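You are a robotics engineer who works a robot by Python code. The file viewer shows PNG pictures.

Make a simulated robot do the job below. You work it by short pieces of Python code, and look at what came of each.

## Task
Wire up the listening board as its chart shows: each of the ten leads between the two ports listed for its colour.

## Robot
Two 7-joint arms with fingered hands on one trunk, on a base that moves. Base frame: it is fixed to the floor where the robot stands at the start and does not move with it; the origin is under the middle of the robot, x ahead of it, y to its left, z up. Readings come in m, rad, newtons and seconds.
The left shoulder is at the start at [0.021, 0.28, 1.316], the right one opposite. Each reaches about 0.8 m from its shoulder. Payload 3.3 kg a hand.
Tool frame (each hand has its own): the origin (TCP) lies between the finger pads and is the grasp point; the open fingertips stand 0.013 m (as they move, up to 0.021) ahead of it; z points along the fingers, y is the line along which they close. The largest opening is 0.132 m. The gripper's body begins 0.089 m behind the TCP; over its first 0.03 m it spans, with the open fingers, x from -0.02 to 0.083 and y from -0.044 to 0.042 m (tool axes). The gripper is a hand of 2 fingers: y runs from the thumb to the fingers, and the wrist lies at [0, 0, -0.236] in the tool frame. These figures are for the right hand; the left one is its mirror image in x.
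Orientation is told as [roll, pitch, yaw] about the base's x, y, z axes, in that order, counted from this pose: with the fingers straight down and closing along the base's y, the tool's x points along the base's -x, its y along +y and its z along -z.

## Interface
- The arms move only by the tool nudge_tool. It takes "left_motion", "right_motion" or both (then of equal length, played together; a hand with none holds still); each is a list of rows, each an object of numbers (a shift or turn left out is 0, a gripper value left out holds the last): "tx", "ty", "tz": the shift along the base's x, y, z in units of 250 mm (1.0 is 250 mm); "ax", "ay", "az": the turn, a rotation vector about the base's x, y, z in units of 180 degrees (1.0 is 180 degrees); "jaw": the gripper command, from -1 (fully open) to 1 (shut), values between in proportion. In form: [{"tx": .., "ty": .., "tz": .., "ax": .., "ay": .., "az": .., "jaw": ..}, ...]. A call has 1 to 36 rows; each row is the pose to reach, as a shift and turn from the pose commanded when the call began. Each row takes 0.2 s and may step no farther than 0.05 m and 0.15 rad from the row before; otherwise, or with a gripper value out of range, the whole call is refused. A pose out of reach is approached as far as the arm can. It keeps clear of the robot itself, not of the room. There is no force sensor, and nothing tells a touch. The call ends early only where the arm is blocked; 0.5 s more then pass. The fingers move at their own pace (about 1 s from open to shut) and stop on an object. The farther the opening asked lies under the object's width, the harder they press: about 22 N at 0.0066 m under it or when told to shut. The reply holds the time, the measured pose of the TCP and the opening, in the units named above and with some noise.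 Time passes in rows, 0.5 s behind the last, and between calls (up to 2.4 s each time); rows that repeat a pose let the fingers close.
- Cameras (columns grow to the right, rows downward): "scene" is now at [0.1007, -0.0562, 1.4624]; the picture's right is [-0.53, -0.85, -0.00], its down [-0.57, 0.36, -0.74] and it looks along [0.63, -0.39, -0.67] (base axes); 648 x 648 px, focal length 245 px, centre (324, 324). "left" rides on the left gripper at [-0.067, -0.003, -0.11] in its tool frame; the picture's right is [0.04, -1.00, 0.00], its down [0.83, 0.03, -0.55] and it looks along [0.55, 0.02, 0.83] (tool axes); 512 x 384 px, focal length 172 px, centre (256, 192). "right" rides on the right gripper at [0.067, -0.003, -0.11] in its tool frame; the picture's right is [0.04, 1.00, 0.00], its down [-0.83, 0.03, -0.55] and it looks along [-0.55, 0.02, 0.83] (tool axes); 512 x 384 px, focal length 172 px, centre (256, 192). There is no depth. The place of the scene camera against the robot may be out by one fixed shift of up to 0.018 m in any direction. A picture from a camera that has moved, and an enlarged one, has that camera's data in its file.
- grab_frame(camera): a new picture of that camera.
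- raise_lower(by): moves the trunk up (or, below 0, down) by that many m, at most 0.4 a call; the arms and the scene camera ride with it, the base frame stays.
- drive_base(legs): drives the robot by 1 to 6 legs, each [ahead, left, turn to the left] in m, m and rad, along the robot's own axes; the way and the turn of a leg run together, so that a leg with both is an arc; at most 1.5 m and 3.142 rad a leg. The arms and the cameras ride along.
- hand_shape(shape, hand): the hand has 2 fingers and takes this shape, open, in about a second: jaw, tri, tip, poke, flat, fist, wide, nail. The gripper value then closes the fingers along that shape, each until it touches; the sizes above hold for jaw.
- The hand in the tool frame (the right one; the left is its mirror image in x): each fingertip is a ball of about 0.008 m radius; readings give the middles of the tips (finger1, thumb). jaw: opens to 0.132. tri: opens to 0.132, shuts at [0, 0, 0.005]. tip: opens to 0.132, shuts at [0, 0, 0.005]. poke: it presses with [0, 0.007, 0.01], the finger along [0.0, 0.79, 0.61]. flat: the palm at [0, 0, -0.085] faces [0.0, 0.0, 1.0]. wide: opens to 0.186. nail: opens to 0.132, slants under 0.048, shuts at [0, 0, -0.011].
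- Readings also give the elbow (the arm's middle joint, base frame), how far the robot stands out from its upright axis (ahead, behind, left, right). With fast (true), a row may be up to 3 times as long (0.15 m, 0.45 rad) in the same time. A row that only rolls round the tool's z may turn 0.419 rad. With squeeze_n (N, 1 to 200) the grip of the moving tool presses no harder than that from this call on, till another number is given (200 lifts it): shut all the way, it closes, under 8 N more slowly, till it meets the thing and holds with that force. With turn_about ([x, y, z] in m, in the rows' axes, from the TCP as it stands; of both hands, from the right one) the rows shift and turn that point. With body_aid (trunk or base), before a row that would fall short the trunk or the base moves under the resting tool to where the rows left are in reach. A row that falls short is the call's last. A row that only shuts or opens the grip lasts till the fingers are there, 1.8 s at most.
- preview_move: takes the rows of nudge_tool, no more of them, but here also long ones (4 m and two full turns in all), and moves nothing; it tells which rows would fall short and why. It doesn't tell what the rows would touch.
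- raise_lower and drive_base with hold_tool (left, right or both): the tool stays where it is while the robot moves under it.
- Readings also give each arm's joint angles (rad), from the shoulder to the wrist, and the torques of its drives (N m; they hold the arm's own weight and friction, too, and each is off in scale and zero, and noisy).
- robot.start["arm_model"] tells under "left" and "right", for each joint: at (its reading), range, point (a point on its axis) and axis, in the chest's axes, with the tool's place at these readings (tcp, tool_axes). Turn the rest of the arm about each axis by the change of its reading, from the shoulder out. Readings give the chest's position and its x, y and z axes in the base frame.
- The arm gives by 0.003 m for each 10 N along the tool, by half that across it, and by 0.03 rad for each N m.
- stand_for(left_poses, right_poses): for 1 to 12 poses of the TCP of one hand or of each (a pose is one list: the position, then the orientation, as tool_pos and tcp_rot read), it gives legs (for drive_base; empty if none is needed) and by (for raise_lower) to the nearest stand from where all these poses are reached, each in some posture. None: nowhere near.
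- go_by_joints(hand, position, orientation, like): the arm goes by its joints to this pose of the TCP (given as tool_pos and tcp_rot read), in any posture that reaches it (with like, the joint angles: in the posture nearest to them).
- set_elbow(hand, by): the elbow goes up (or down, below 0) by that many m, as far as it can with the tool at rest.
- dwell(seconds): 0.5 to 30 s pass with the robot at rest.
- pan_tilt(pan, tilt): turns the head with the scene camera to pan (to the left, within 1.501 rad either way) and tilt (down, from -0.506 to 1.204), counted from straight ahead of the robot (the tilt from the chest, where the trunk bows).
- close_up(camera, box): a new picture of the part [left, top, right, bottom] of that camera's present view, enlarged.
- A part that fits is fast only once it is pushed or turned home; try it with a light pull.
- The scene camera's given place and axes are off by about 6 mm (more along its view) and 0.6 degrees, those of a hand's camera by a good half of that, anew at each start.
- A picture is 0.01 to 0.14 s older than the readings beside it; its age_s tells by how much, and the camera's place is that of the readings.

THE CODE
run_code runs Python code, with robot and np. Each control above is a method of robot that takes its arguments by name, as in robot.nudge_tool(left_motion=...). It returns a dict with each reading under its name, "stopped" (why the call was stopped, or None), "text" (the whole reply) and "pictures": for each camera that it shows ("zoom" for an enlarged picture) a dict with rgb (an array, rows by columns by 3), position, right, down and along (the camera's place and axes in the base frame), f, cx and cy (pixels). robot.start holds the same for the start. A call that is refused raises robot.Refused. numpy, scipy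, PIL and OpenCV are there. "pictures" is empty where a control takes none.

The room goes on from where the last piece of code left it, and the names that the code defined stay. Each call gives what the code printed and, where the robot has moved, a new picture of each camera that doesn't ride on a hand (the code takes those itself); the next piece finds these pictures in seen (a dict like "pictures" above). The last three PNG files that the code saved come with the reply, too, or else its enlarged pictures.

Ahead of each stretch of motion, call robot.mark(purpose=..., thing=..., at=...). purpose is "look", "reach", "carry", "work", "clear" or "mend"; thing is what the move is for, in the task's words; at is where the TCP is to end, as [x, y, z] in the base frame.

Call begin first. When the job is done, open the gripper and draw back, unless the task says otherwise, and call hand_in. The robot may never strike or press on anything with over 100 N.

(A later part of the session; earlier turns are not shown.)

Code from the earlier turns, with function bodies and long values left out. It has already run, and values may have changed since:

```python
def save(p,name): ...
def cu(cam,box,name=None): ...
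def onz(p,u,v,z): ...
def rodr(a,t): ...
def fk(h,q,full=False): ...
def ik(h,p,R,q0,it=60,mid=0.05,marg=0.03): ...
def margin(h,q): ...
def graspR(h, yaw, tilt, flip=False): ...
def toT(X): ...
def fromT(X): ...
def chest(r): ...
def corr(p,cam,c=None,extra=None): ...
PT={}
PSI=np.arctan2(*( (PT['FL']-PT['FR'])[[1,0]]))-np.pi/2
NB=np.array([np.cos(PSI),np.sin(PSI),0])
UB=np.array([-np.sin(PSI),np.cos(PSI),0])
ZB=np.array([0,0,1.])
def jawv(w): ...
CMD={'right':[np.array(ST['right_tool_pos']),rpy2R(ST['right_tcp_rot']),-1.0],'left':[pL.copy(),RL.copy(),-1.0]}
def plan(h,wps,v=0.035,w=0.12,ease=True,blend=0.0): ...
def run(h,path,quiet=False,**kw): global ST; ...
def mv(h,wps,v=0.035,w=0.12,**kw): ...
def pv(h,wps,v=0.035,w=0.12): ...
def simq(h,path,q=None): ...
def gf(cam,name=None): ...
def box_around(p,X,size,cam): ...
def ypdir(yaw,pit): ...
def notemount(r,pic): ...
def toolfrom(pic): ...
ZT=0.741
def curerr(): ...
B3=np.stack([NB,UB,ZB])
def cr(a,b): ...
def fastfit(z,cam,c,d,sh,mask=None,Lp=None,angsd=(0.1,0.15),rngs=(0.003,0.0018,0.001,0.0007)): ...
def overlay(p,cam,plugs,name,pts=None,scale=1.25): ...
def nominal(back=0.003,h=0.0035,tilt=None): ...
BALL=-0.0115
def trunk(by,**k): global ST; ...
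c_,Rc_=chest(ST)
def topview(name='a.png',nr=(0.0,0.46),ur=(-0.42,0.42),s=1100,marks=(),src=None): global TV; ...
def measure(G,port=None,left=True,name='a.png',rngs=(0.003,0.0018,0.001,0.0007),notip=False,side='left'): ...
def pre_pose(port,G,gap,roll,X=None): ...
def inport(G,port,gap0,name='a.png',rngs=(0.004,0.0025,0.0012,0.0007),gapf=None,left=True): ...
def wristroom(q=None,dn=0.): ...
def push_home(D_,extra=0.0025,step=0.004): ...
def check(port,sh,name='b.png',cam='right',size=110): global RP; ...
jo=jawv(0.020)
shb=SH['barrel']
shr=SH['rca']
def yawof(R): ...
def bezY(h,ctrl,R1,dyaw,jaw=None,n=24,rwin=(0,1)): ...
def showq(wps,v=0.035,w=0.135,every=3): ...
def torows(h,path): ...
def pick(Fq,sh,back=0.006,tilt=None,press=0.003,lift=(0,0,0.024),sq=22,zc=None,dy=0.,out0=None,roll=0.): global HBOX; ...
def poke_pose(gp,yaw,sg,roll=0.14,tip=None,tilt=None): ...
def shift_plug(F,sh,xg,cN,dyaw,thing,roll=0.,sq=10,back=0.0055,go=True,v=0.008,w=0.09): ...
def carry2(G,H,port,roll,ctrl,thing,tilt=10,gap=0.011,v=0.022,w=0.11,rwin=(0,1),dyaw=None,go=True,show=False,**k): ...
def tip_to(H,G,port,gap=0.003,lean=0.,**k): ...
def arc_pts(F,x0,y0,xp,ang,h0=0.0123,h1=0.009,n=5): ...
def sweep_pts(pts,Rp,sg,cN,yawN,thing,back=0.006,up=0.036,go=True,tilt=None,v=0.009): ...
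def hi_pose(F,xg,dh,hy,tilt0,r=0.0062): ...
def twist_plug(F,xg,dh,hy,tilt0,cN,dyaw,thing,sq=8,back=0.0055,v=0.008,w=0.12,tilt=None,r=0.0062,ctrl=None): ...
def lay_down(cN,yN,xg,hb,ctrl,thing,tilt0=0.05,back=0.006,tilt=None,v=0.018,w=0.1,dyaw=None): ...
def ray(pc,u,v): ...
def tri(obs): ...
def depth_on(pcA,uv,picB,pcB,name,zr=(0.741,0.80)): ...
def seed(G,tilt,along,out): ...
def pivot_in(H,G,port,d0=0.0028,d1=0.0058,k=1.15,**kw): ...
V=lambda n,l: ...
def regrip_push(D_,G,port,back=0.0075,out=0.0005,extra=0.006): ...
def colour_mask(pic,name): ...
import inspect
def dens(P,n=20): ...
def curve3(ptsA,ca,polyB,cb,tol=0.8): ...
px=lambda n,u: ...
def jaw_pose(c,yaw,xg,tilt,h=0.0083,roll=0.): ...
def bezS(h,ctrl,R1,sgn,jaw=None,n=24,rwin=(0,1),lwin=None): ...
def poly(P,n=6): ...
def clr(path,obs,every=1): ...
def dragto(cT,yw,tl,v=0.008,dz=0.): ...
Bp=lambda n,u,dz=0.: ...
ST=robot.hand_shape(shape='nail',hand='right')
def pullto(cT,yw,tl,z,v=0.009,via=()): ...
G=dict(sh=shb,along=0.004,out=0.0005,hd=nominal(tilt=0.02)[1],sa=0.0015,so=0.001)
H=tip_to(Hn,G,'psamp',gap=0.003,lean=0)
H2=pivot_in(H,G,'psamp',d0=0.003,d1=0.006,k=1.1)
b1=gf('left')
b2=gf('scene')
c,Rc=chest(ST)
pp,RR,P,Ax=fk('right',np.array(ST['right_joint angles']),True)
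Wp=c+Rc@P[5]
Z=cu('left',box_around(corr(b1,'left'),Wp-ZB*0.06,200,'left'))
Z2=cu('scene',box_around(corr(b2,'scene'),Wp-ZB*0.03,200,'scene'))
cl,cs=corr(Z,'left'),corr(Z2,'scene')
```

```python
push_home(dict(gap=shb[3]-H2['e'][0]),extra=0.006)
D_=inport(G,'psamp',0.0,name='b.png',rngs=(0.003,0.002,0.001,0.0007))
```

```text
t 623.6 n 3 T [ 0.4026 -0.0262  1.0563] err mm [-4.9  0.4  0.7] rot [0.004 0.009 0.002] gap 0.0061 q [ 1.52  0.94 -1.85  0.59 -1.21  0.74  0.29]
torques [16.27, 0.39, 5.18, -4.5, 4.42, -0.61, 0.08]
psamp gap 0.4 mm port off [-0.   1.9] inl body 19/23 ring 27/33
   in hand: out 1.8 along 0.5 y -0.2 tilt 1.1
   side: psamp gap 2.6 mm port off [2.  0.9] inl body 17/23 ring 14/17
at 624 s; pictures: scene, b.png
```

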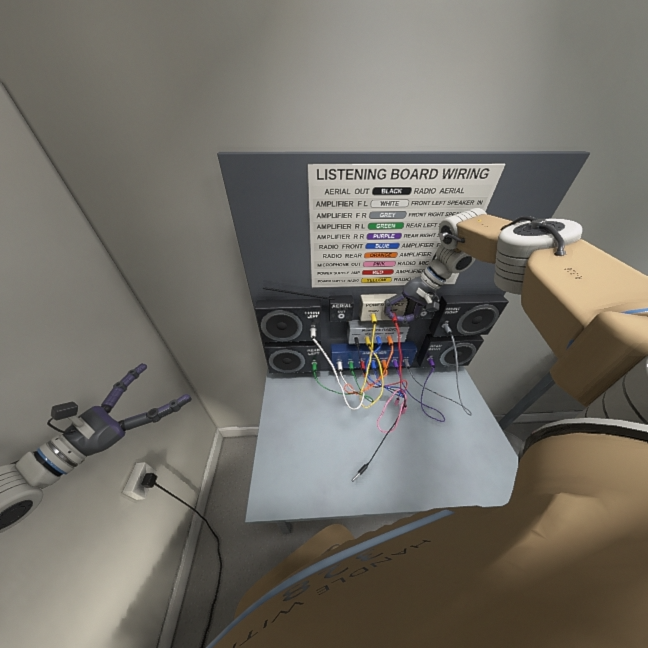

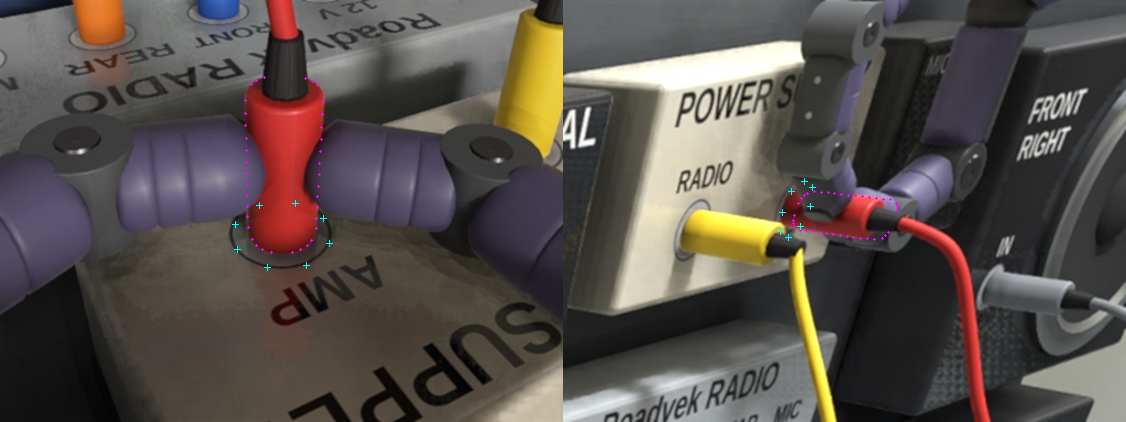

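```python
p0,R0_,_=CMD['right'];r=run('right',[(p0-NB*0.0035,R0_,1.0),(p0-NB*0.007,R0_,1.0),(p0-NB*0.0085,R0_,1.0)]);print(r['right_joint torques'])
D_=inport(G,'psamp',0.0,name='b.png',rngs=(0.002,0.001,0.0007))
save(cu('left',box_around(corr(gf('left'),'left'),PT['psamp']-NB*0.015,44,'left')),'a.png')
```

```text
t 625.9 n 3 T [ 0.4021 -0.0252  1.057 ] err mm [ 2.8 -1.7  1.4] rot [ 0.002 -0.     0.   ] gap 0.0061 q [ 1.49  1.01 -1.71  0.72 -1.23  0.61  0.31]
[10.23, 0.83, 3.6, 0.61, -0.79, 0.76, 0.1]
psamp gap 0.5 mm port off [-1.   2.2] inl body 15/23 ring 29/34
   in hand: out 1.1 along 0.6 y -0.4 tilt 1.4
   side: psamp gap -2.2 mm port off [-1.8 -0.8] inl body 20/28 ring 3/13
at 626 s; pictures: scene, b.png, a.png
```

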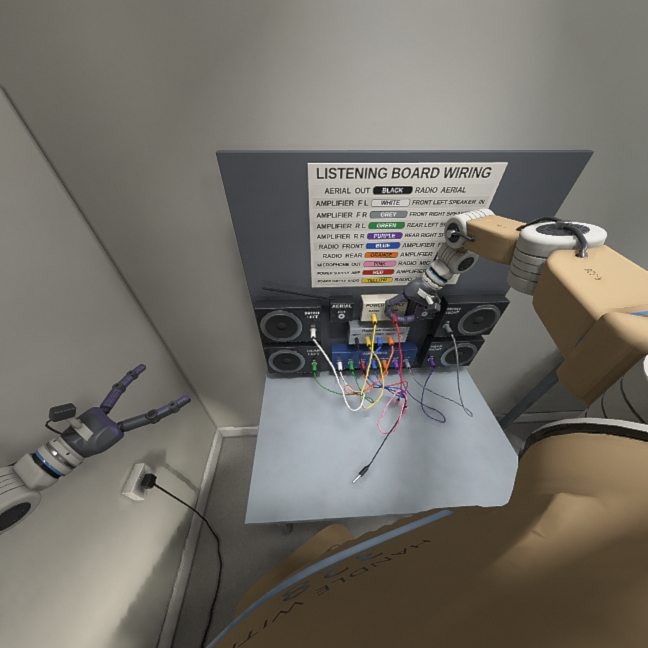

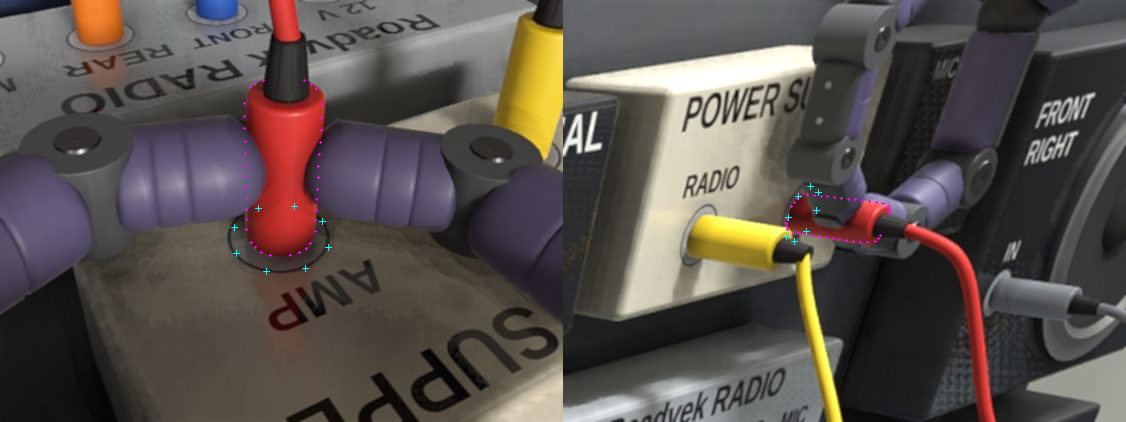

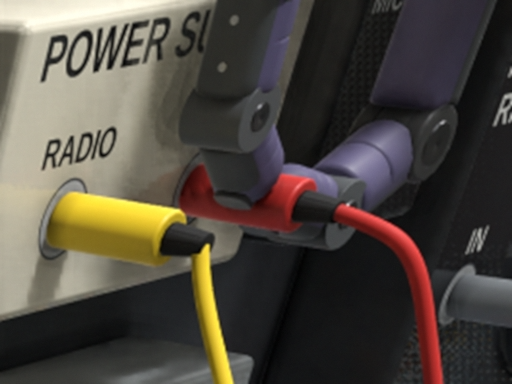

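```python
jr=jawv(0.021);p0,R0_,_=CMD['right'];p1=p0+NB*0.0015
a=p1-R0_[:,2]*0.028-NB*0.018;b=a-NB*0.04-R0_[:,2]*0.008
robot.mark(purpose='clear',thing='red plug in POWER SUPPLY AMP',at=b.tolist())
r=run('right',[(p1,R0_,jr),(p1,R0_,jr),(p1-R0_[:,2]*0.006-NB*0.002,R0_,jr),(p1-R0_[:,2]*0.016-NB*0.008,R0_,jr),(a,R0_,jr),((a+b)/2,R0_,jr),(b,R0_,jr)])
check('psamp',shb,name=None);check('psamp',shb,name=None,cam='left',size=48)
Zs=cu('scene',box_around(corr(gf('scene'),'scene'),fromT((0.25,-0.03,0.80)),70,'scene'));save(Zs,'a.png')
Zl=cu('left',box_around(corr(gf('left'),'left'),fromT((0.25,-0.04,0.81)),70,'left'));save(Zl,'b.png')
save(gf('right'),'c.png')
```

```text
t 628.8 n 7 T [ 0.3417 -0.0424  1.0877] err mm [ 0.  -1.   0.5] rot [0.002 0.003 0.   ] gap 0.0205 q [ 1.56  1.35 -1.65  1.32 -1.2   0.45  0.56]
psamp gap 1.2 mm port off [-0.8  1.4] inl body 29/38 ring 28/35
psamp gap -1.4 mm port off [ 0.1 -0.8] inl body 18/32 ring 9/25
at 629 s; pictures: scene, a.png, b.png, c.png
```

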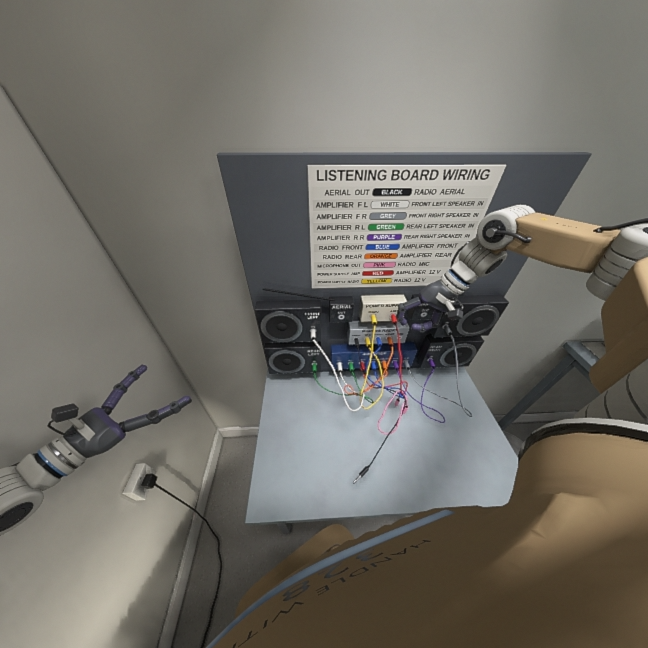

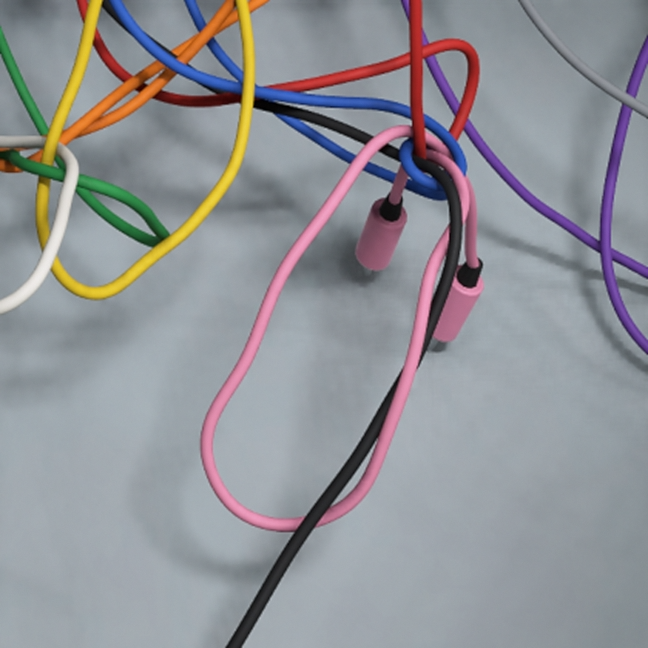

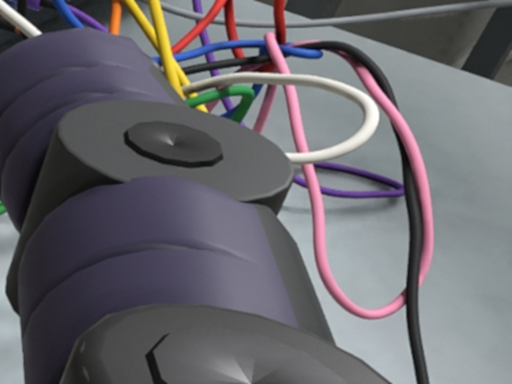

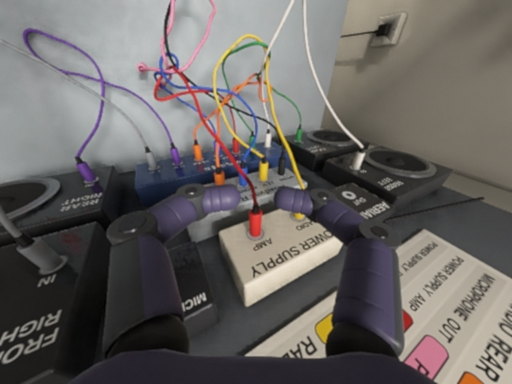

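```python
Zr=cu('right',[120,0,240,90]);save(Zr,'a.png')
Zs=cu('scene',box_around(corr(gf('scene'),'scene'),fromT((0.27,-0.05,0.80)),40,'scene'));save(Zs,'b.png')
Zp=cu('right',[225,185,325,260]);save(Zp,'c.png')
```

```text
at 629 s; pictures: a.png, b.png, c.png
```

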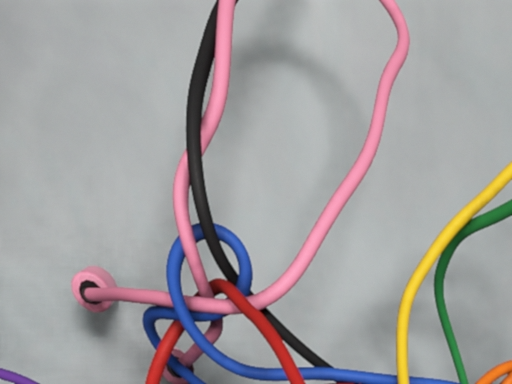

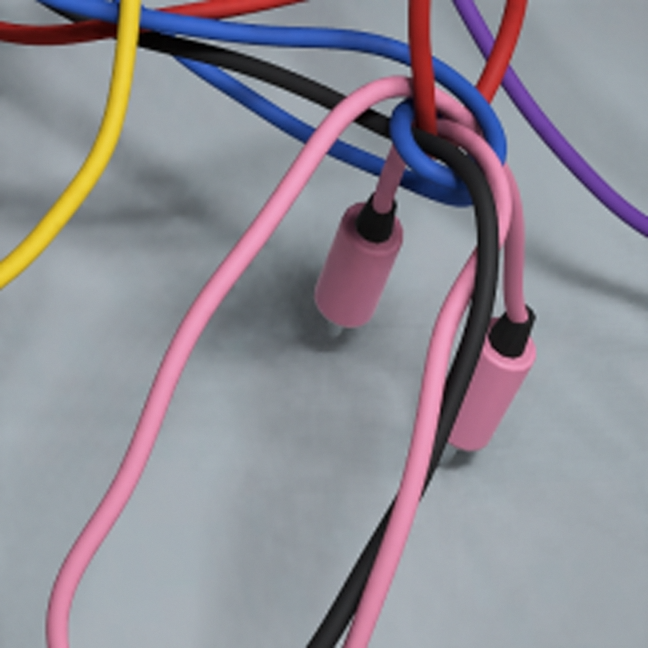

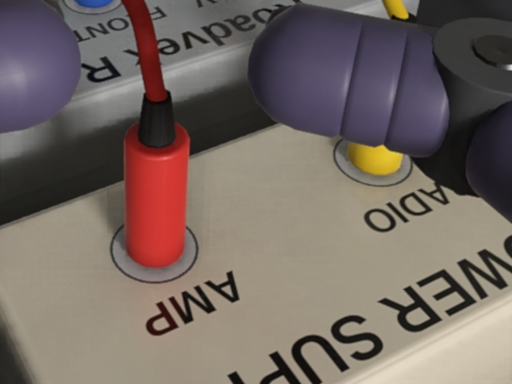

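```python
cs,cr_=corr(Zs,'scene'),corr(Zr,'right');print(toT(cr_['position']))
for nm,a,b in [('Pa boot',(516,314),(89,294)),('Pb boot',(379,200),(178,361)),('eye front',(430,178),(208,229)),('red at eye',(425,128),(222,283)),('pink left leg top',(395,85),(262,300))]:
    X,e=tri([(cs,a),(cr_,b)]);print(nm,np.round(toT(X),4),e)
print('tips on table',np.round(toT(onz(cs,458,461,ZT+0.002)),4),np.round(toT(onz(cs,335,337,ZT+0.002)),4))
print('pink left leg');curve3([(300,180),(210,300),(140,440),(70,580)],cs,[(262,300),(300,265),(330,210),(365,160),(385,90),(402,40),(390,0)],cr_)
print('black');curve3([(470,165),(485,240),(470,340),(430,460),(380,540),(320,640)],cs,[(232,275),(205,220),(195,160),(197,90),(210,30),(220,0)],cr_)
print('pink right leg');curve3([(495,170),(495,235),(450,310),(420,450),(385,570)],cs,[(205,290),(183,220),(182,175),(205,135),(220,80),(227,10)],cr_)
print('Pa cord');curve3([(513,180),(515,250),(515,300)],cs,[(89,294),(130,297),(170,302),(210,305)],cr_)
```

```text
[ 0.2716 -0.0909  1.1748]
Pa boot [ 0.2734 -0.092   0.7922] [0.6, 0.6]
Pb boot [ 0.295  -0.068   0.8015] [1.3, 1.3]
eye front [ 0.258  -0.0534  0.8717] [2.4, 2.4]
red at eye [ 0.27   -0.0543  0.8715] [0.5, 0.5]
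pink left leg top [ 0.2735 -0.046   0.8829] [0.6, 0.6]
tips on table [ 0.2672 -0.0884  0.743 ] [ 0.2971 -0.07    0.743 ]
pink left leg
(300, 180) [([0.265, -0.03, 0.863], np.float64(0.0)), ([0.256, -0.024, 0.88], np.float64(0.0)), ([0.238, -0.013, 0.91], np.float64(0.0))]
(210, 300) [([0.264, -0.02, 0.822], np.float64(0.8)), ([0.239, -0.005, 0.868], np.float64(0.2))]
(140, 440) [([0.27, -0.018, 0.755], np.float64(0.0)), ([0.248, -0.004, 0.799], np.float64(2.4)), ([0.223, 0.009, 0.848], np.float64(0.0))]
(70, 580) [([0.275, -0.015, 0.682], np.float64(1.4)), ([0.206, 0.023, 0.828], np.float64(0.0))]
black
(470, 165) [([0.256, -0.056, 0.881], np.float64(0.2))]
(485, 240) [([0.242, -0.055, 0.879], np.float64(0.0))]
(470, 340) [([0.228, -0.05, 0.869], np.float64(0.0))]
(430, 460) [([0.213, -0.042, 0.853], np.float64(0.0))]
(380, 540) [([0.217, -0.042, 0.814], np.float64(0.0))]
(320, 640) [([0.217, -0.038, 0.773], np.float64(0.2))]
pink right leg
(495, 170) [([0.257, -0.062, 0.877], np.float64(0.2))]
(495, 235) [([0.246, -0.06, 0.874], np.float64(0.0)), ([0.241, -0.056, 0.882], np.float64(0.0)), ([0.235, -0.052, 0.893], np.float64(0.0))]
(450, 310) [([0.246, -0.057, 0.846], np.float64(0.0)), ([0.235, -0.05, 0.866], np.float64(0.6))]
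(420, 450) [([0.211, -0.037, 0.862], np.float64(0.0))]
(385, 570) [([0.202, -0.033, 0.836], np.float64(2.6))]
Pa cord
(513, 180) [([0.274, -0.078, 0.845], np.float64(0.0))]
(515, 250) [([0.273, -0.085, 0.819], np.float64(0.0))]
(515, 300) [([0.273, -0.089, 0.799], np.float64(0.2))]
at 629 s; pictures: none, as the robot has not moved
```

```python
def vgrasp(c,d,h,tilt,back=0.007,out=0.001):
    """standard grip on a plug with direction d (any), the fingers coming along heading h"""
    f=ypdir(PSI+h,0);f=f-d*(f@d);f/=np.linalg.norm(f);z=f*np.cos(tilt)+d*np.sin(tilt);x=-d*np.cos(tilt)+f*np.sin(tilt);R=np.stack([x,cr(z,x),z],1)
    return c-d*back-f*out-z*BALL,R
tipA=fromT((0.2672,-0.0884,0.742));bootA=fromT((0.2734,-0.092,0.797));dA=(tipA-bootA)/np.linalg.norm(tipA-bootA);cA=tipA-dA*0.028
print(toT(cA),B3@dA)
Q0=([0.4,1.1,-1.4,1.4,0.,-1.2,-2.6],[0.4,1.1,-1.4,1.4,0.,-1.2,2.6],[0.0,0.6,-0.5,1.2,0.5,-1.0,-2.6],[0.0,0.6,-0.5,1.2,0.5,1.0,2.6],[0.6,0.9,-2.0,1.2,0.8,-1.0,-2.6])
for h in (0.0,0.25,0.5):
    p,R=vgrasp(cA,dA,h,np.radians(18));print('h',h,'z',np.round(B3@R[:,2],2))
    for Hc in (1.27,1.31):
        for q0 in Q0:
            q,e=ik('right',Rc_.T@(p-np.array([c_[0],c_[1],Hc])),Rc_.T@R,np.array(q0),it=40)
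            if e<1e-3:print('  ',Hc,np.round(q,2),round(margin('right',q).min(),2))
```

```text
[ 0.2703 -0.0902  0.7698] [-0.1122  0.0642 -0.9916]
h 0.0 z [ 0.91  0.03 -0.41]
   1.27 [-0.47  0.6  -0.39  1.51  0.75 -0.18  2.45] 0.55
   1.27 [-0.52  0.25  0.14  1.56  0.29 -0.04  2.1 ] 0.63
   1.31 [ 0.33  0.77 -2.1   1.08  1.28 -0.86 -2.97] 0.03
   1.31 [-0.41  0.41 -0.21  1.3   0.58  0.02  2.36] 0.64
   1.31 [ 0.33  0.77 -2.1   1.08  1.28 -0.86 -2.97] 0.03
   1.31 [-0.42  0.18  0.2   1.34  0.22  0.11  2.05] 0.58
   1.31 [ 0.33  0.77 -2.1   1.08  1.28 -0.86 -2.97] 0.03
h 0.25 z [ 0.88  0.26 -0.39]
   1.27 [-0.53  0.7  -0.32  1.43  0.56  0.09  2.54] 0.46
   1.27 [-0.55  0.35  0.25  1.47 -0.02  0.17  2.13] 0.6
   1.31 [ 0.16  0.81 -1.86  0.92  1.23 -0.41 -2.97] 0.03
   1.31 [-0.45  0.49 -0.11  1.21  0.32  0.29  2.36] 0.64
   1.31 [ 0.16  0.81 -1.86  0.92  1.23 -0.41 -2.97] 0.03
   1.31 [-0.44  0.31  0.28  1.23 -0.08  0.31  2.04] 0.71
   1.31 [ 0.16  0.81 -1.86  0.92  1.23 -0.41 -2.97] 0.03
h 0.5 z [ 0.79  0.48 -0.37]
   1.27 [ 0.18  0.96 -1.91  0.97  1.3  -0.14 -2.97] 0.03
   1.27 [-0.54  0.7  -0.13  1.28  0.23  0.44  2.45] 0.55
   1.27 [ 0.18  0.96 -1.91  0.97  1.3  -0.14 -2.97] 0.03
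   1.27 [-0.52  0.49  0.3   1.28 -0.28  0.43  2.09] 0.64
   1.27 [ 0.18  0.96 -1.91  0.97  1.3  -0.14 -2.97] 0.03
   1.31 [ 0.05  0.71 -1.69  0.48  1.23  0.03 -2.79] 0.22
   1.31 [-0.39  0.57 -0.03  1.02  0.01  0.59  2.25] 0.75
   1.31 [ 0.03  0.72 -1.62  0.51  1.21  0.08 -2.83] 0.17
   1.31 [-0.37  0.47  0.26  0.99 -0.35  0.57  1.96] 0.79
   1.31 [ 0.05  0.71 -1.69  0.48  1.23  0.03 -2.78] 0.22
at 629 s; pictures: none, as the robot has not moved
```

```python
hA=0.4;TA=np.radians(18)
pg,Rg=vgrasp(cA,dA,hA,TA);hov=pg-Rg[:,2]*0.04;dz=0.065
wps=bezS('right',[fromT((0.25,-0.10,1.09)),fromT((0.17,-0.17,1.0)),fromT((0.19,-0.15,0.89)),hov+ZB*dz],Rg,-1,jaw=jawv(0.026),rwin=(0.1,0.95),lwin=(0.3,1.0),n=24)
showq(wps,0.04,0.145,every=3)
print(pv('right',wps+[(pg+ZB*dz,Rg,jo)],v=0.04,w=0.145))
obs=np.concatenate([poly([[0.376,-0.03,1.063],[0.345,-0.033,1.04],[0.27,-0.054,0.872]]),poly([[0.256,-0.056,0.881],[0.228,-0.05,0.869],[0.213,-0.042,0.853],[0.195,-0.03,0.81],[0.17,0.0,0.76]]),poly([[0.256,-0.024,0.88],[0.206,0.023,0.828],[0.19,0.0,0.79],[0.202,-0.033,0.836],[0.246,-0.06,0.874]]),poly([[0.345,-0.084,0.836],[0.308,-0.111,0.8],[0.294,-0.154,0.768],[0.26,-0.226,0.743]]),poly([[0.338,-0.172,0.805],[0.288,-0.153,0.768],[0.255,-0.165,0.756],[0.237,-0.21,0.748]]),poly([[0.297,-0.07,0.743],[0.295,-0.068,0.80]])])
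clr(plan('right',wps,0.04,0.145),obs,2);clr([(hov+ZB*s,Rg,0) for s in (0.06,0.04,0.02,0)]+[(pg-Rg[:,2]*s,Rg,0) for s in (0.02,0.01,0)],obs)
```

```text
0 [ 0.325 -0.052  1.087] [ 1.51  1.41 -1.61  1.39 -1.2   0.43  0.57] 0.0000 max n 0.357 min z 1.053
3 [ 0.268 -0.092  1.066] [ 1.25  1.64 -1.49  1.62 -1.06  0.43  0.93] 0.0000 max n 0.297 min z 1.034
6 [ 0.234 -0.118  1.034] [ 1.02  1.8  -1.57  1.77 -0.66  0.41  1.36] 0.0000 max n 0.283 min z 1.005
9 [ 0.213 -0.134  0.997] [ 0.88  1.86 -1.87  1.85 -0.08  0.3   1.73] 0.0000 max n 0.274 min z 0.966
12 [ 0.203 -0.14   0.956] [ 0.62  1.68 -2.09  1.77  0.57  0.17  2.13] 0.0000 max n 0.266 min z 0.928
15 [ 0.206 -0.137  0.916] [ 0.12  1.4  -1.84  1.56  1.    0.02  2.53] 0.0000 max n 0.260 min z 0.895
18 [ 0.22  -0.124  0.88 ] [-0.24  1.13 -1.36  1.31  1.05  0.04  2.83] 0.0000 max n 0.260 min z 0.875
21 [ 0.246 -0.102  0.853] [-0.37  0.76 -0.79  1.04  0.87  0.3   2.86] 0.0000 max n 0.273 min z 0.845
21 [ 0.246 -0.102  0.853] [-0.37  0.76 -0.79  1.04  0.87  0.3   2.86] 0.0000 max n 0.273 min z 0.845
every row is in reach
right fingertips at the last pose, as now bent (base frame): [[0.53, -0.54, 0.839], [0.53, -0.502, 0.843]]
55(0) 77(2) 84(2) 98(2) 111(2) 120(2) 124(1) 105(1) 81(3) 54(3) 24(3)
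12(3) 16(5) 15(5) 17(5) 13(5) 11(4) 4(4)
at 629 s; pictures: scene
```

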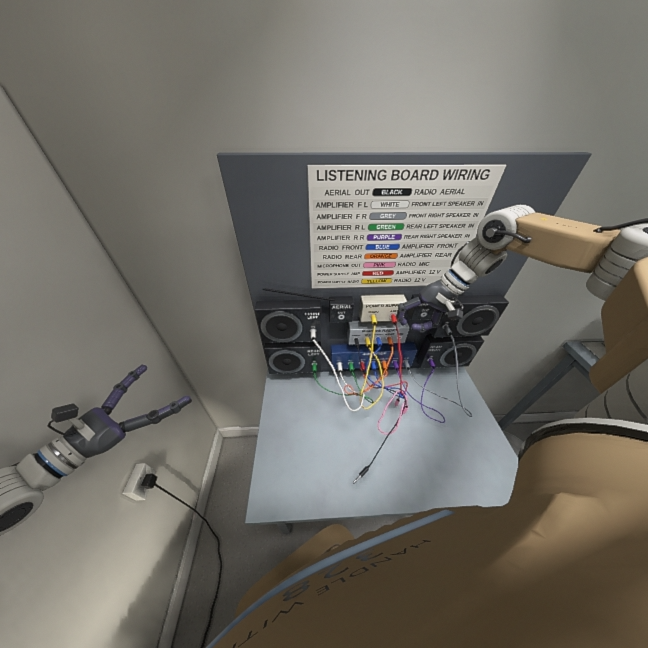

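```python
def bp(cT,yw,tl):R=graspR('right',PSI+yw,tl);return fromT(cT)-R[:,2]*BALL,R,1.0
pull=[bp((0.235,-0.115,0.785),-2.6,-0.8),bp((0.19,-0.15,0.785),-2.4,-0.45),bp((0.12,-0.21,0.79),-2.25,-0.15)]
Gq=dict(sh=shr,hd=nominal(tilt=np.radians(12))[1]);Gq['hc']=np.array([0,0,BALL])+Gq['hd']*0.007
pi_,Ri_=pre_pose('rMIC',Gq,0.011,0.58)
up=[bp((0.19,-0.17,0.86),-1.8,0.1),bp((0.24,-0.15,0.93),-1.1,0.2),(pi_-NB*0.05-UB*0.04,rodr(ZB,-0.3)@Ri_,1.0),(pi_,Ri_,1.0),(pi_+NB*0.03,Ri_,1.0)]
rows=wps[1::2]+[(p+ZB*dz,R,j) for p,R,j in [(pg,Rg,jo)]+pull+up]
print(robot.preview_move(right_motion=torows('right',rows))['text'])
path=plan('right',rows,0.04,0.145);S=simq('right',path)
for (p,R,j),(q,e) in list(zip(path,S))[20::3]:print(np.round(toT(p)-[0,0,dz],3),np.round(q,2),round(e,4))
```

```text
every row is in reach
right fingertips at the last pose, as now bent (base frame): [[0.666, -0.539, 1.041], [0.653, -0.569, 1.021]]
[ 0.266 -0.093  0.779] [-0.28  0.73 -0.82  0.95  0.83  0.31  2.88] 0.0
[ 0.246 -0.108  0.776] [-0.47  1.03 -0.64  1.4   0.4   0.05  2.68] 0.0
[ 0.196 -0.145  0.775] [-0.52  1.31 -0.62  1.56  0.02 -0.04  2.72] 0.0
[ 0.131 -0.203  0.788] [-0.44  1.51 -0.77  1.69 -0.25 -0.13  2.69] 0.0
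[ 0.189 -0.172  0.848] [ 0.05  1.4  -0.62  1.72 -1.11 -0.32  2.48] 0.0
[ 0.221 -0.16   0.891] [ 0.32  1.39 -0.71  1.79 -1.32 -0.38  2.18] 0.0
[ 0.254 -0.145  0.925] [ 0.44  1.5  -0.8   1.89 -1.2  -0.36  1.81] 0.0
[ 0.291 -0.124  0.942] [ 0.31  1.71 -0.93  1.88 -0.57 -0.12  1.35] 0.0
[ 0.332 -0.099  0.957] [ 0.29  1.66 -0.96  1.64 -0.32  0.28  0.94] 0.0
[ 0.405 -0.066  0.957] [ 0.93  1.17 -0.99  0.83 -1.13  0.39  0.17] 0.0
at 629 s; pictures: scene
```

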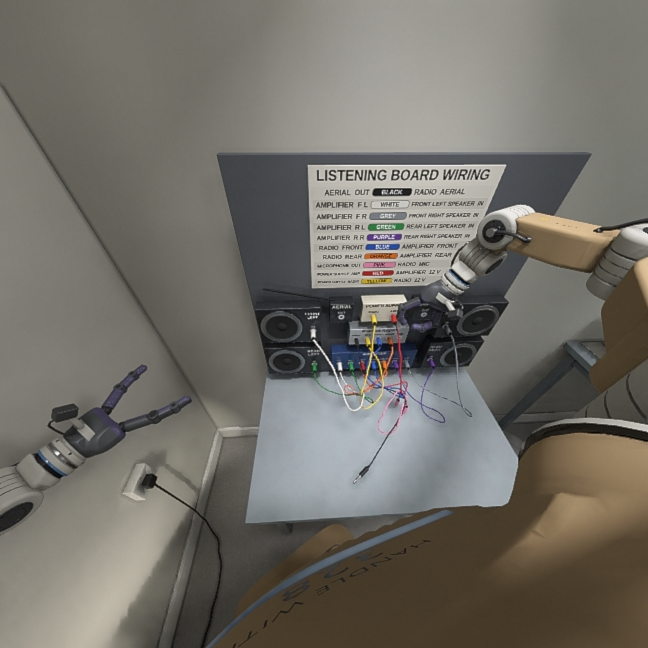

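```python
robot.mark(purpose='reach',thing='first pink plug',at=pg.tolist())
r=mv('right',wps,v=0.04,w=0.145)
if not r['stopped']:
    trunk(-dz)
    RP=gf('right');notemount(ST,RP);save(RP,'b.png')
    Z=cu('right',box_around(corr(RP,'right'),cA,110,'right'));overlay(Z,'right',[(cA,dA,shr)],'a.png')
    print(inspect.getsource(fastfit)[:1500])
```

```text
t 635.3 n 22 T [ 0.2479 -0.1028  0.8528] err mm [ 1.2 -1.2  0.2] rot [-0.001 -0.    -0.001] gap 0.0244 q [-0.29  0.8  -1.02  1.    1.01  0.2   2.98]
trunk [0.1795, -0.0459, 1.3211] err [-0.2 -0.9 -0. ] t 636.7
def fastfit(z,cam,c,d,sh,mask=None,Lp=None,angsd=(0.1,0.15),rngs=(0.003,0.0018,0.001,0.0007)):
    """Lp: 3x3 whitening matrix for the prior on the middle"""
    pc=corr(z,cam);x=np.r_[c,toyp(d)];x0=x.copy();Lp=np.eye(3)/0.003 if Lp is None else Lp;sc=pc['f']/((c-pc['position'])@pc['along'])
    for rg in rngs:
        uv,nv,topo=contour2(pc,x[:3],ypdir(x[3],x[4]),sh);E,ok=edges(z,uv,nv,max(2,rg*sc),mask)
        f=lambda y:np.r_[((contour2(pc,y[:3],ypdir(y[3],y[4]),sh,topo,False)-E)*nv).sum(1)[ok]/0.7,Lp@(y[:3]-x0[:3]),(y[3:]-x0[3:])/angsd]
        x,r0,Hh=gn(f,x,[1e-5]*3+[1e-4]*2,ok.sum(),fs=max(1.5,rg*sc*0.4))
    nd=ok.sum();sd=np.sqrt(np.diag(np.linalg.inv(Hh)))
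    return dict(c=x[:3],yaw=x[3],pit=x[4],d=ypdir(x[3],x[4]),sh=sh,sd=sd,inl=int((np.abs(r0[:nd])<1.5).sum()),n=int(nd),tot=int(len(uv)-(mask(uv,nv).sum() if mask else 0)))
at 637 s; pictures: scene, b.png, a.png
```

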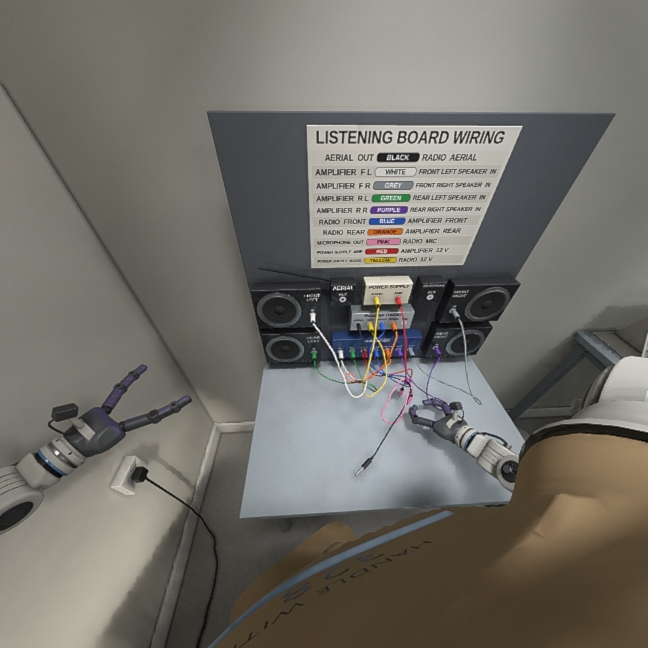

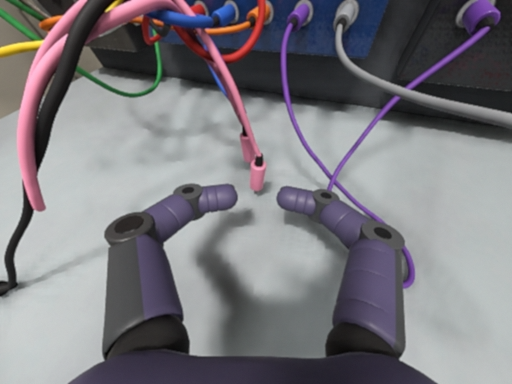

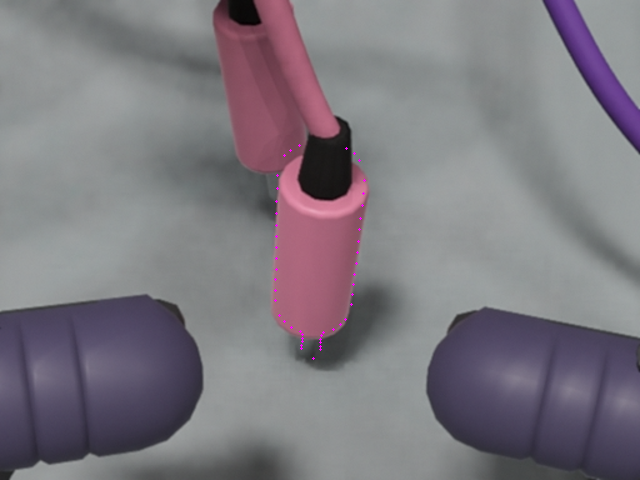

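```python
Zs=cu('scene',box_around(corr(gf('scene'),'scene'),cA,30,'scene'));cs=corr(Zs,'scene');cr_=corr(Z,'right')
overlay(Zs,'scene',[(cA,dA,shr)],'b.png')
```

```text
at 637 s; pictures: b.png
```

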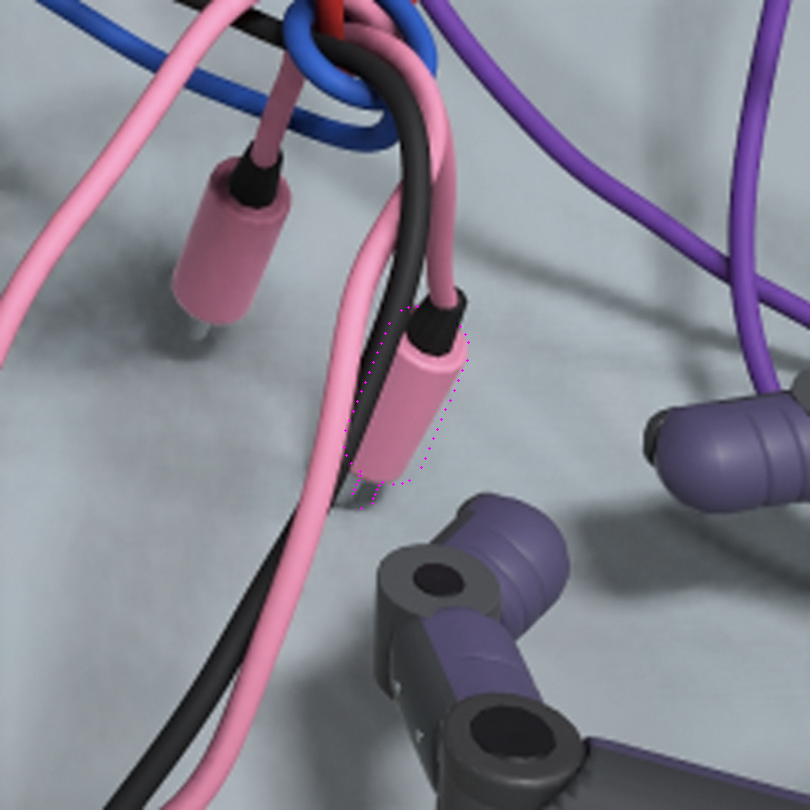

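```python
for nm,a,b in [('boot',(448,296),(328,124)),('rear',(433,345),(323,186))]:
    X,e=tri([(cs,np.array(a)*0.8),(cr_,np.array(b)*0.8)]);print(nm,np.round(toT(X),4),e)
    if nm=='rear':Xr=X
Xt=onz(cr_,308*0.8,358*0.8,ZT+0.001);print('tip',np.round(toT(Xt),4),np.linalg.norm(Xt-Xr))
d0=(Xt-Xr)/np.linalg.norm(Xt-Xr);c0=Xr+d0*0.015
Fa=fastfit(Z,'right',c0,d0,shr,None,Lp=np.eye(3)/0.0015,angsd=(1.0,0.04),rngs=(0.0012,0.0008,0.0006));print(toT(Fa['c']),np.round(B3@Fa['d'],3),Fa['inl'],Fa['n'],'tip z',(Fa['c']+Fa['d']*0.028)[2])
overlay(Z,'right',[(Fa['c'],Fa['d'],shr)],'a.png');overlay(Zs,'scene',[(Fa['c'],Fa['d'],shr)],'b.png')
```

```text
boot [ 0.2735 -0.0923  0.7927] [0.5, 0.5]
rear [ 0.2712 -0.0918  0.7825] [0.3, 0.3]
tip [ 0.2664 -0.0882  0.742 ] 0.040926854049606894
[ 0.2684 -0.0909  0.7703] [-0.087  0.116 -0.989] 39 47 tip z 0.7425960161766936
at 637 s; pictures: a.png, b.png
```

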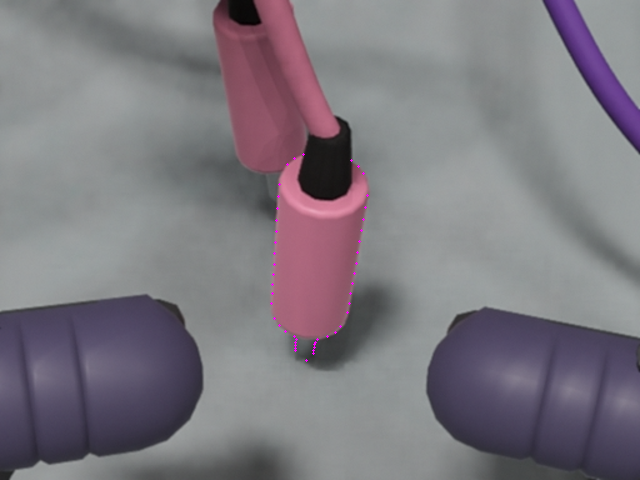

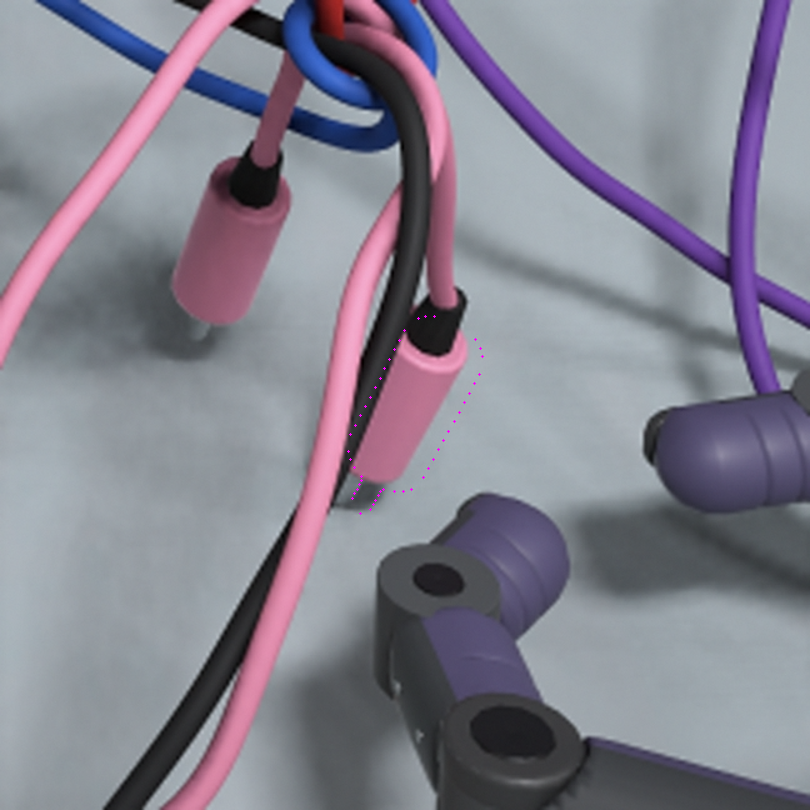

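```python
cA2=fromT((0.269,-0.0907,0.769));Rg=CMD['right'][1];dA2=Fa['d'];f=Rg[:,2]-dA2*(Rg[:,2]@dA2);f/=np.linalg.norm(f)
ball=cA2-dA2*0.007+f*0.0;err=toolfrom(RP)[0]-CMD['right'][0];print(np.round(B3@err*1000,1));pd=ball-Rg[:,2]*BALL-err;j=CMD['right'][2]
path=plan('right',[(pd-Rg[:,2]*0.012,Rg,j,0.010),(pd,Rg,j,0.006)])
print(robot.preview_move(right_motion=torows('right',path))['text'].split('\n')[0])
r=run('right',path+[(pd,Rg,1.0)]*3,squeeze_n=22)
G=dict(sh=shr,along=0.007,out=0.001,hd=nominal(tilt=TA)[1],sa=0.0015,so=0.0012)
H=measure(G,left=False,name='b.png');save(gf('right'),'c.png')
```

```text
[-1.   0.7 -0.9]
every row is in reach
t 639.7 n 9 T [ 0.2805 -0.0875  0.7709] err mm [ 0.3  0.1 -1.6] rot [-0.001 -0.    -0.001] gap 0.0078 q [-0.39  0.55 -0.16  1.04  0.24  0.49  2.38]
out 1.6 along 7.5 y -0.5 tilt 17.9 yaw -2.4 inl ['23/30'] offs []
at 640 s; pictures: scene, b.png, c.png
```

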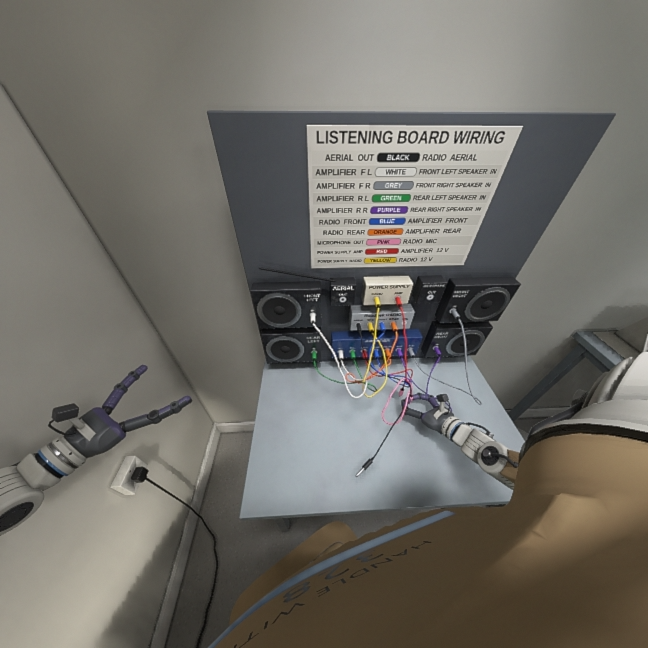

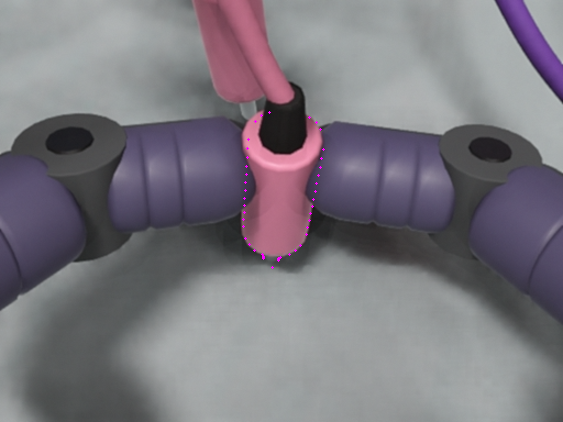

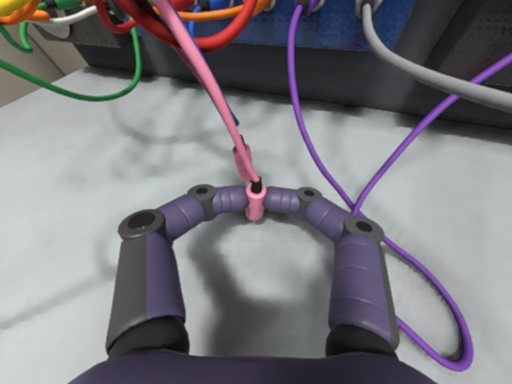

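```python
pull=[bp((0.255,-0.100,0.784),-2.68,-1.0),bp((0.225,-0.12,0.787),-2.55,-0.75),bp((0.19,-0.145,0.787),-2.45,-0.5),bp((0.15,-0.175,0.787),-2.38,-0.33)]
txt=pv('right',pull+[bp((0.11,-0.205,0.787),-2.35,-0.25)],v=0.012,w=0.08).split('\n')[0];print(txt)
if 'every row' in txt:
    robot.mark(purpose='work',thing='first pink plug: draw out its cord',at=fromT((0.11,-0.205,0.776)).tolist())
    r=mv('right',pull,v=0.012,w=0.08);print(r['right_joint torques'])
    H=measure(G,left=False,name='b.png');save(gf('right'),'c.png');topview('a.png',nr=(-0.02,0.44),ur=(-0.3,0.2),s=1800)
```

```text
every row is in reach
t 643.9 n 16 T [ 0.1524 -0.1727  0.7754] err mm [-0.4 -0.1 -0.7] rot [-0.003  0.003 -0.004] gap 0.0072 q [-0.91  1.24 -0.12  1.66 -0.22 -0.12  2.61]
[-0.07, 7.23, 2.18, 0.77, 0.28, -0.03, 0.05]
out 0.6 along 6.1 y -0.5 tilt 20.2 yaw -2.9 inl ['16/19'] offs []
at 645 s; pictures: scene, b.png, c.png, a.png
```

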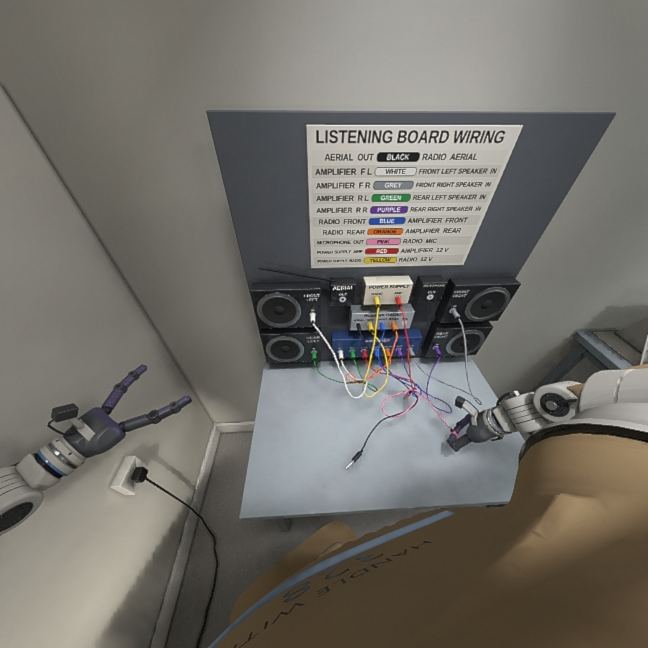

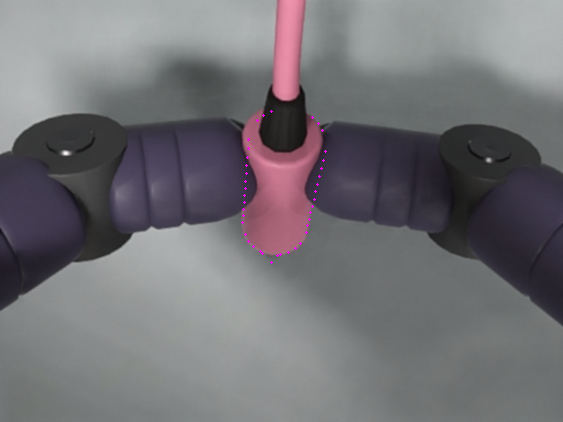

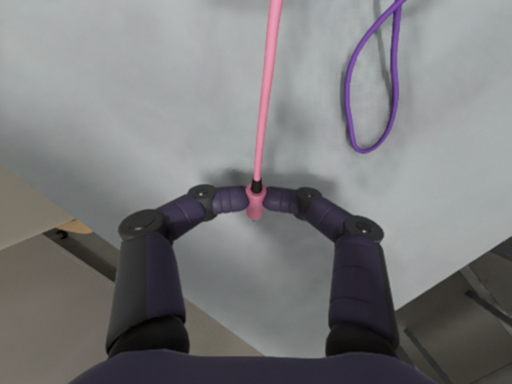

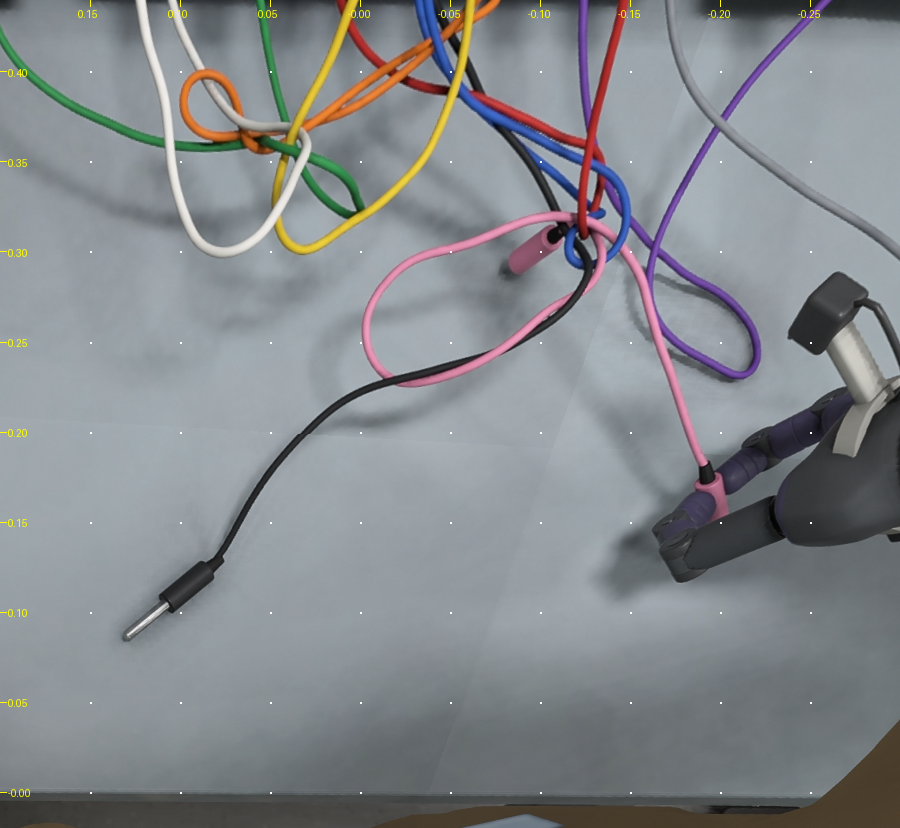

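```python
G['along'],G['out']=H['along'],H['out']
ct=[lambda p0,pi:fromT((0.09,-0.23,0.79)),lambda p0,pi:fromT((0.20,-0.25,0.94)),lambda p0,pi:pi-NB*0.035-UB*0.08+ZB*0.005]
carry2(G,H,'rMIC',0.58,ct,'pink plug to RADIO MIC',tilt=18,rwin=(0.15,0.93),w=0.12,dyaw=2.38,show=True,go=False)
Gq=dict(sh=shr,hd=nominal(tilt=np.radians(18))[1]);Gq['hc']=np.array([0,0,BALL])+Gq['hd']*0.0065
pi_,Ri_=pre_pose('rMIC',Gq,0.011,0.58);p0=CMD['right'][0]
wq=bezY('right',[f(p0,pi_) for f in ct]+[pi_],Ri_,2.38,rwin=(0.15,0.93));pth=plan('right',wq,0.022,0.12)
obs=np.concatenate([poly([[0.418,-0.03,1.063],[0.376,-0.03,1.063],[0.345,-0.033,1.04],[0.27,-0.054,0.872]]),poly([[0.418,-0.21,1.01],[0.376,-0.21,1.01],[0.33,-0.24,0.93],[0.27,-0.29,0.82]]),poly([[0.376,-0.12,0.843],[0.32,-0.2,0.83],[0.27,-0.29,0.8]]),poly([[0.418,-0.036,0.967],[0.376,-0.036,0.967],[0.35,-0.02,0.92]])])
clr(pth+[(pi_+NB*0.024,Ri_,1)],obs)
print([round(float(np.linalg.norm(toT(p)-[0.26,-0.06,0.872])),3) for p,R,j in pth[::2]])
```

```text
0 [ 0.146 -0.18   0.779] [-0.96  1.22 -0.06  1.64 -0.24 -0.09  2.58] 0.0000 max n 0.194 min z 0.779
3 [ 0.142 -0.209  0.817] [-1.02  0.92  0.53  1.68 -0.81 -0.18  2.15] 0.0000 max n 0.198 min z 0.813
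6 [ 0.163 -0.214  0.851] [-0.92  0.9   0.71  1.72 -1.1  -0.3   1.86] 0.0000 max n 0.230 min z 0.842
9 [ 0.198 -0.208  0.885] [-0.85  0.96  0.77  1.77 -1.22 -0.35  1.64] 0.0000 max n 0.267 min z 0.870
12 [ 0.241 -0.192  0.916] [-0.79  1.03  0.78  1.78 -1.23 -0.33  1.37] 0.0000 max n 0.302 min z 0.894
15 [ 0.285 -0.165  0.939] [-0.7   1.11  0.72  1.73 -1.18 -0.25  1.06] 0.0000 max n 0.332 min z 0.911
18 [ 0.327 -0.132  0.953] [-0.55  1.21  0.54  1.6  -1.06 -0.07  0.72] 0.0000 max n 0.353 min z 0.920
21 [ 0.36  -0.094  0.959] [-0.14  1.38 -0.05  1.39 -0.85  0.26  0.46] 0.0000 max n 0.364 min z 0.921
23 [ 0.377 -0.066  0.958] [ 0.23  1.33 -0.37  1.32 -0.89  0.25  0.42] 0.0000 max n 0.377 min z 0.920
every row is in reach
94(4) 95(4) 91(4) 88(4) 85(4) 82(4) 79(4) 76(4) 73(4) 70(4) 69(4) 69(4) 71(4) 74(4) 78(2) 78(1) 68(3) 57(4) 45(4) 34(4) 25(4) 18(4) 11(4) 11(4) 13(0)
[0.19, 0.2, 0.194, 0.183, 0.169, 0.154, 0.14, 0.13, 0.125, 0.126, 0.132, 0.141]
at 648 s; pictures: scene
```

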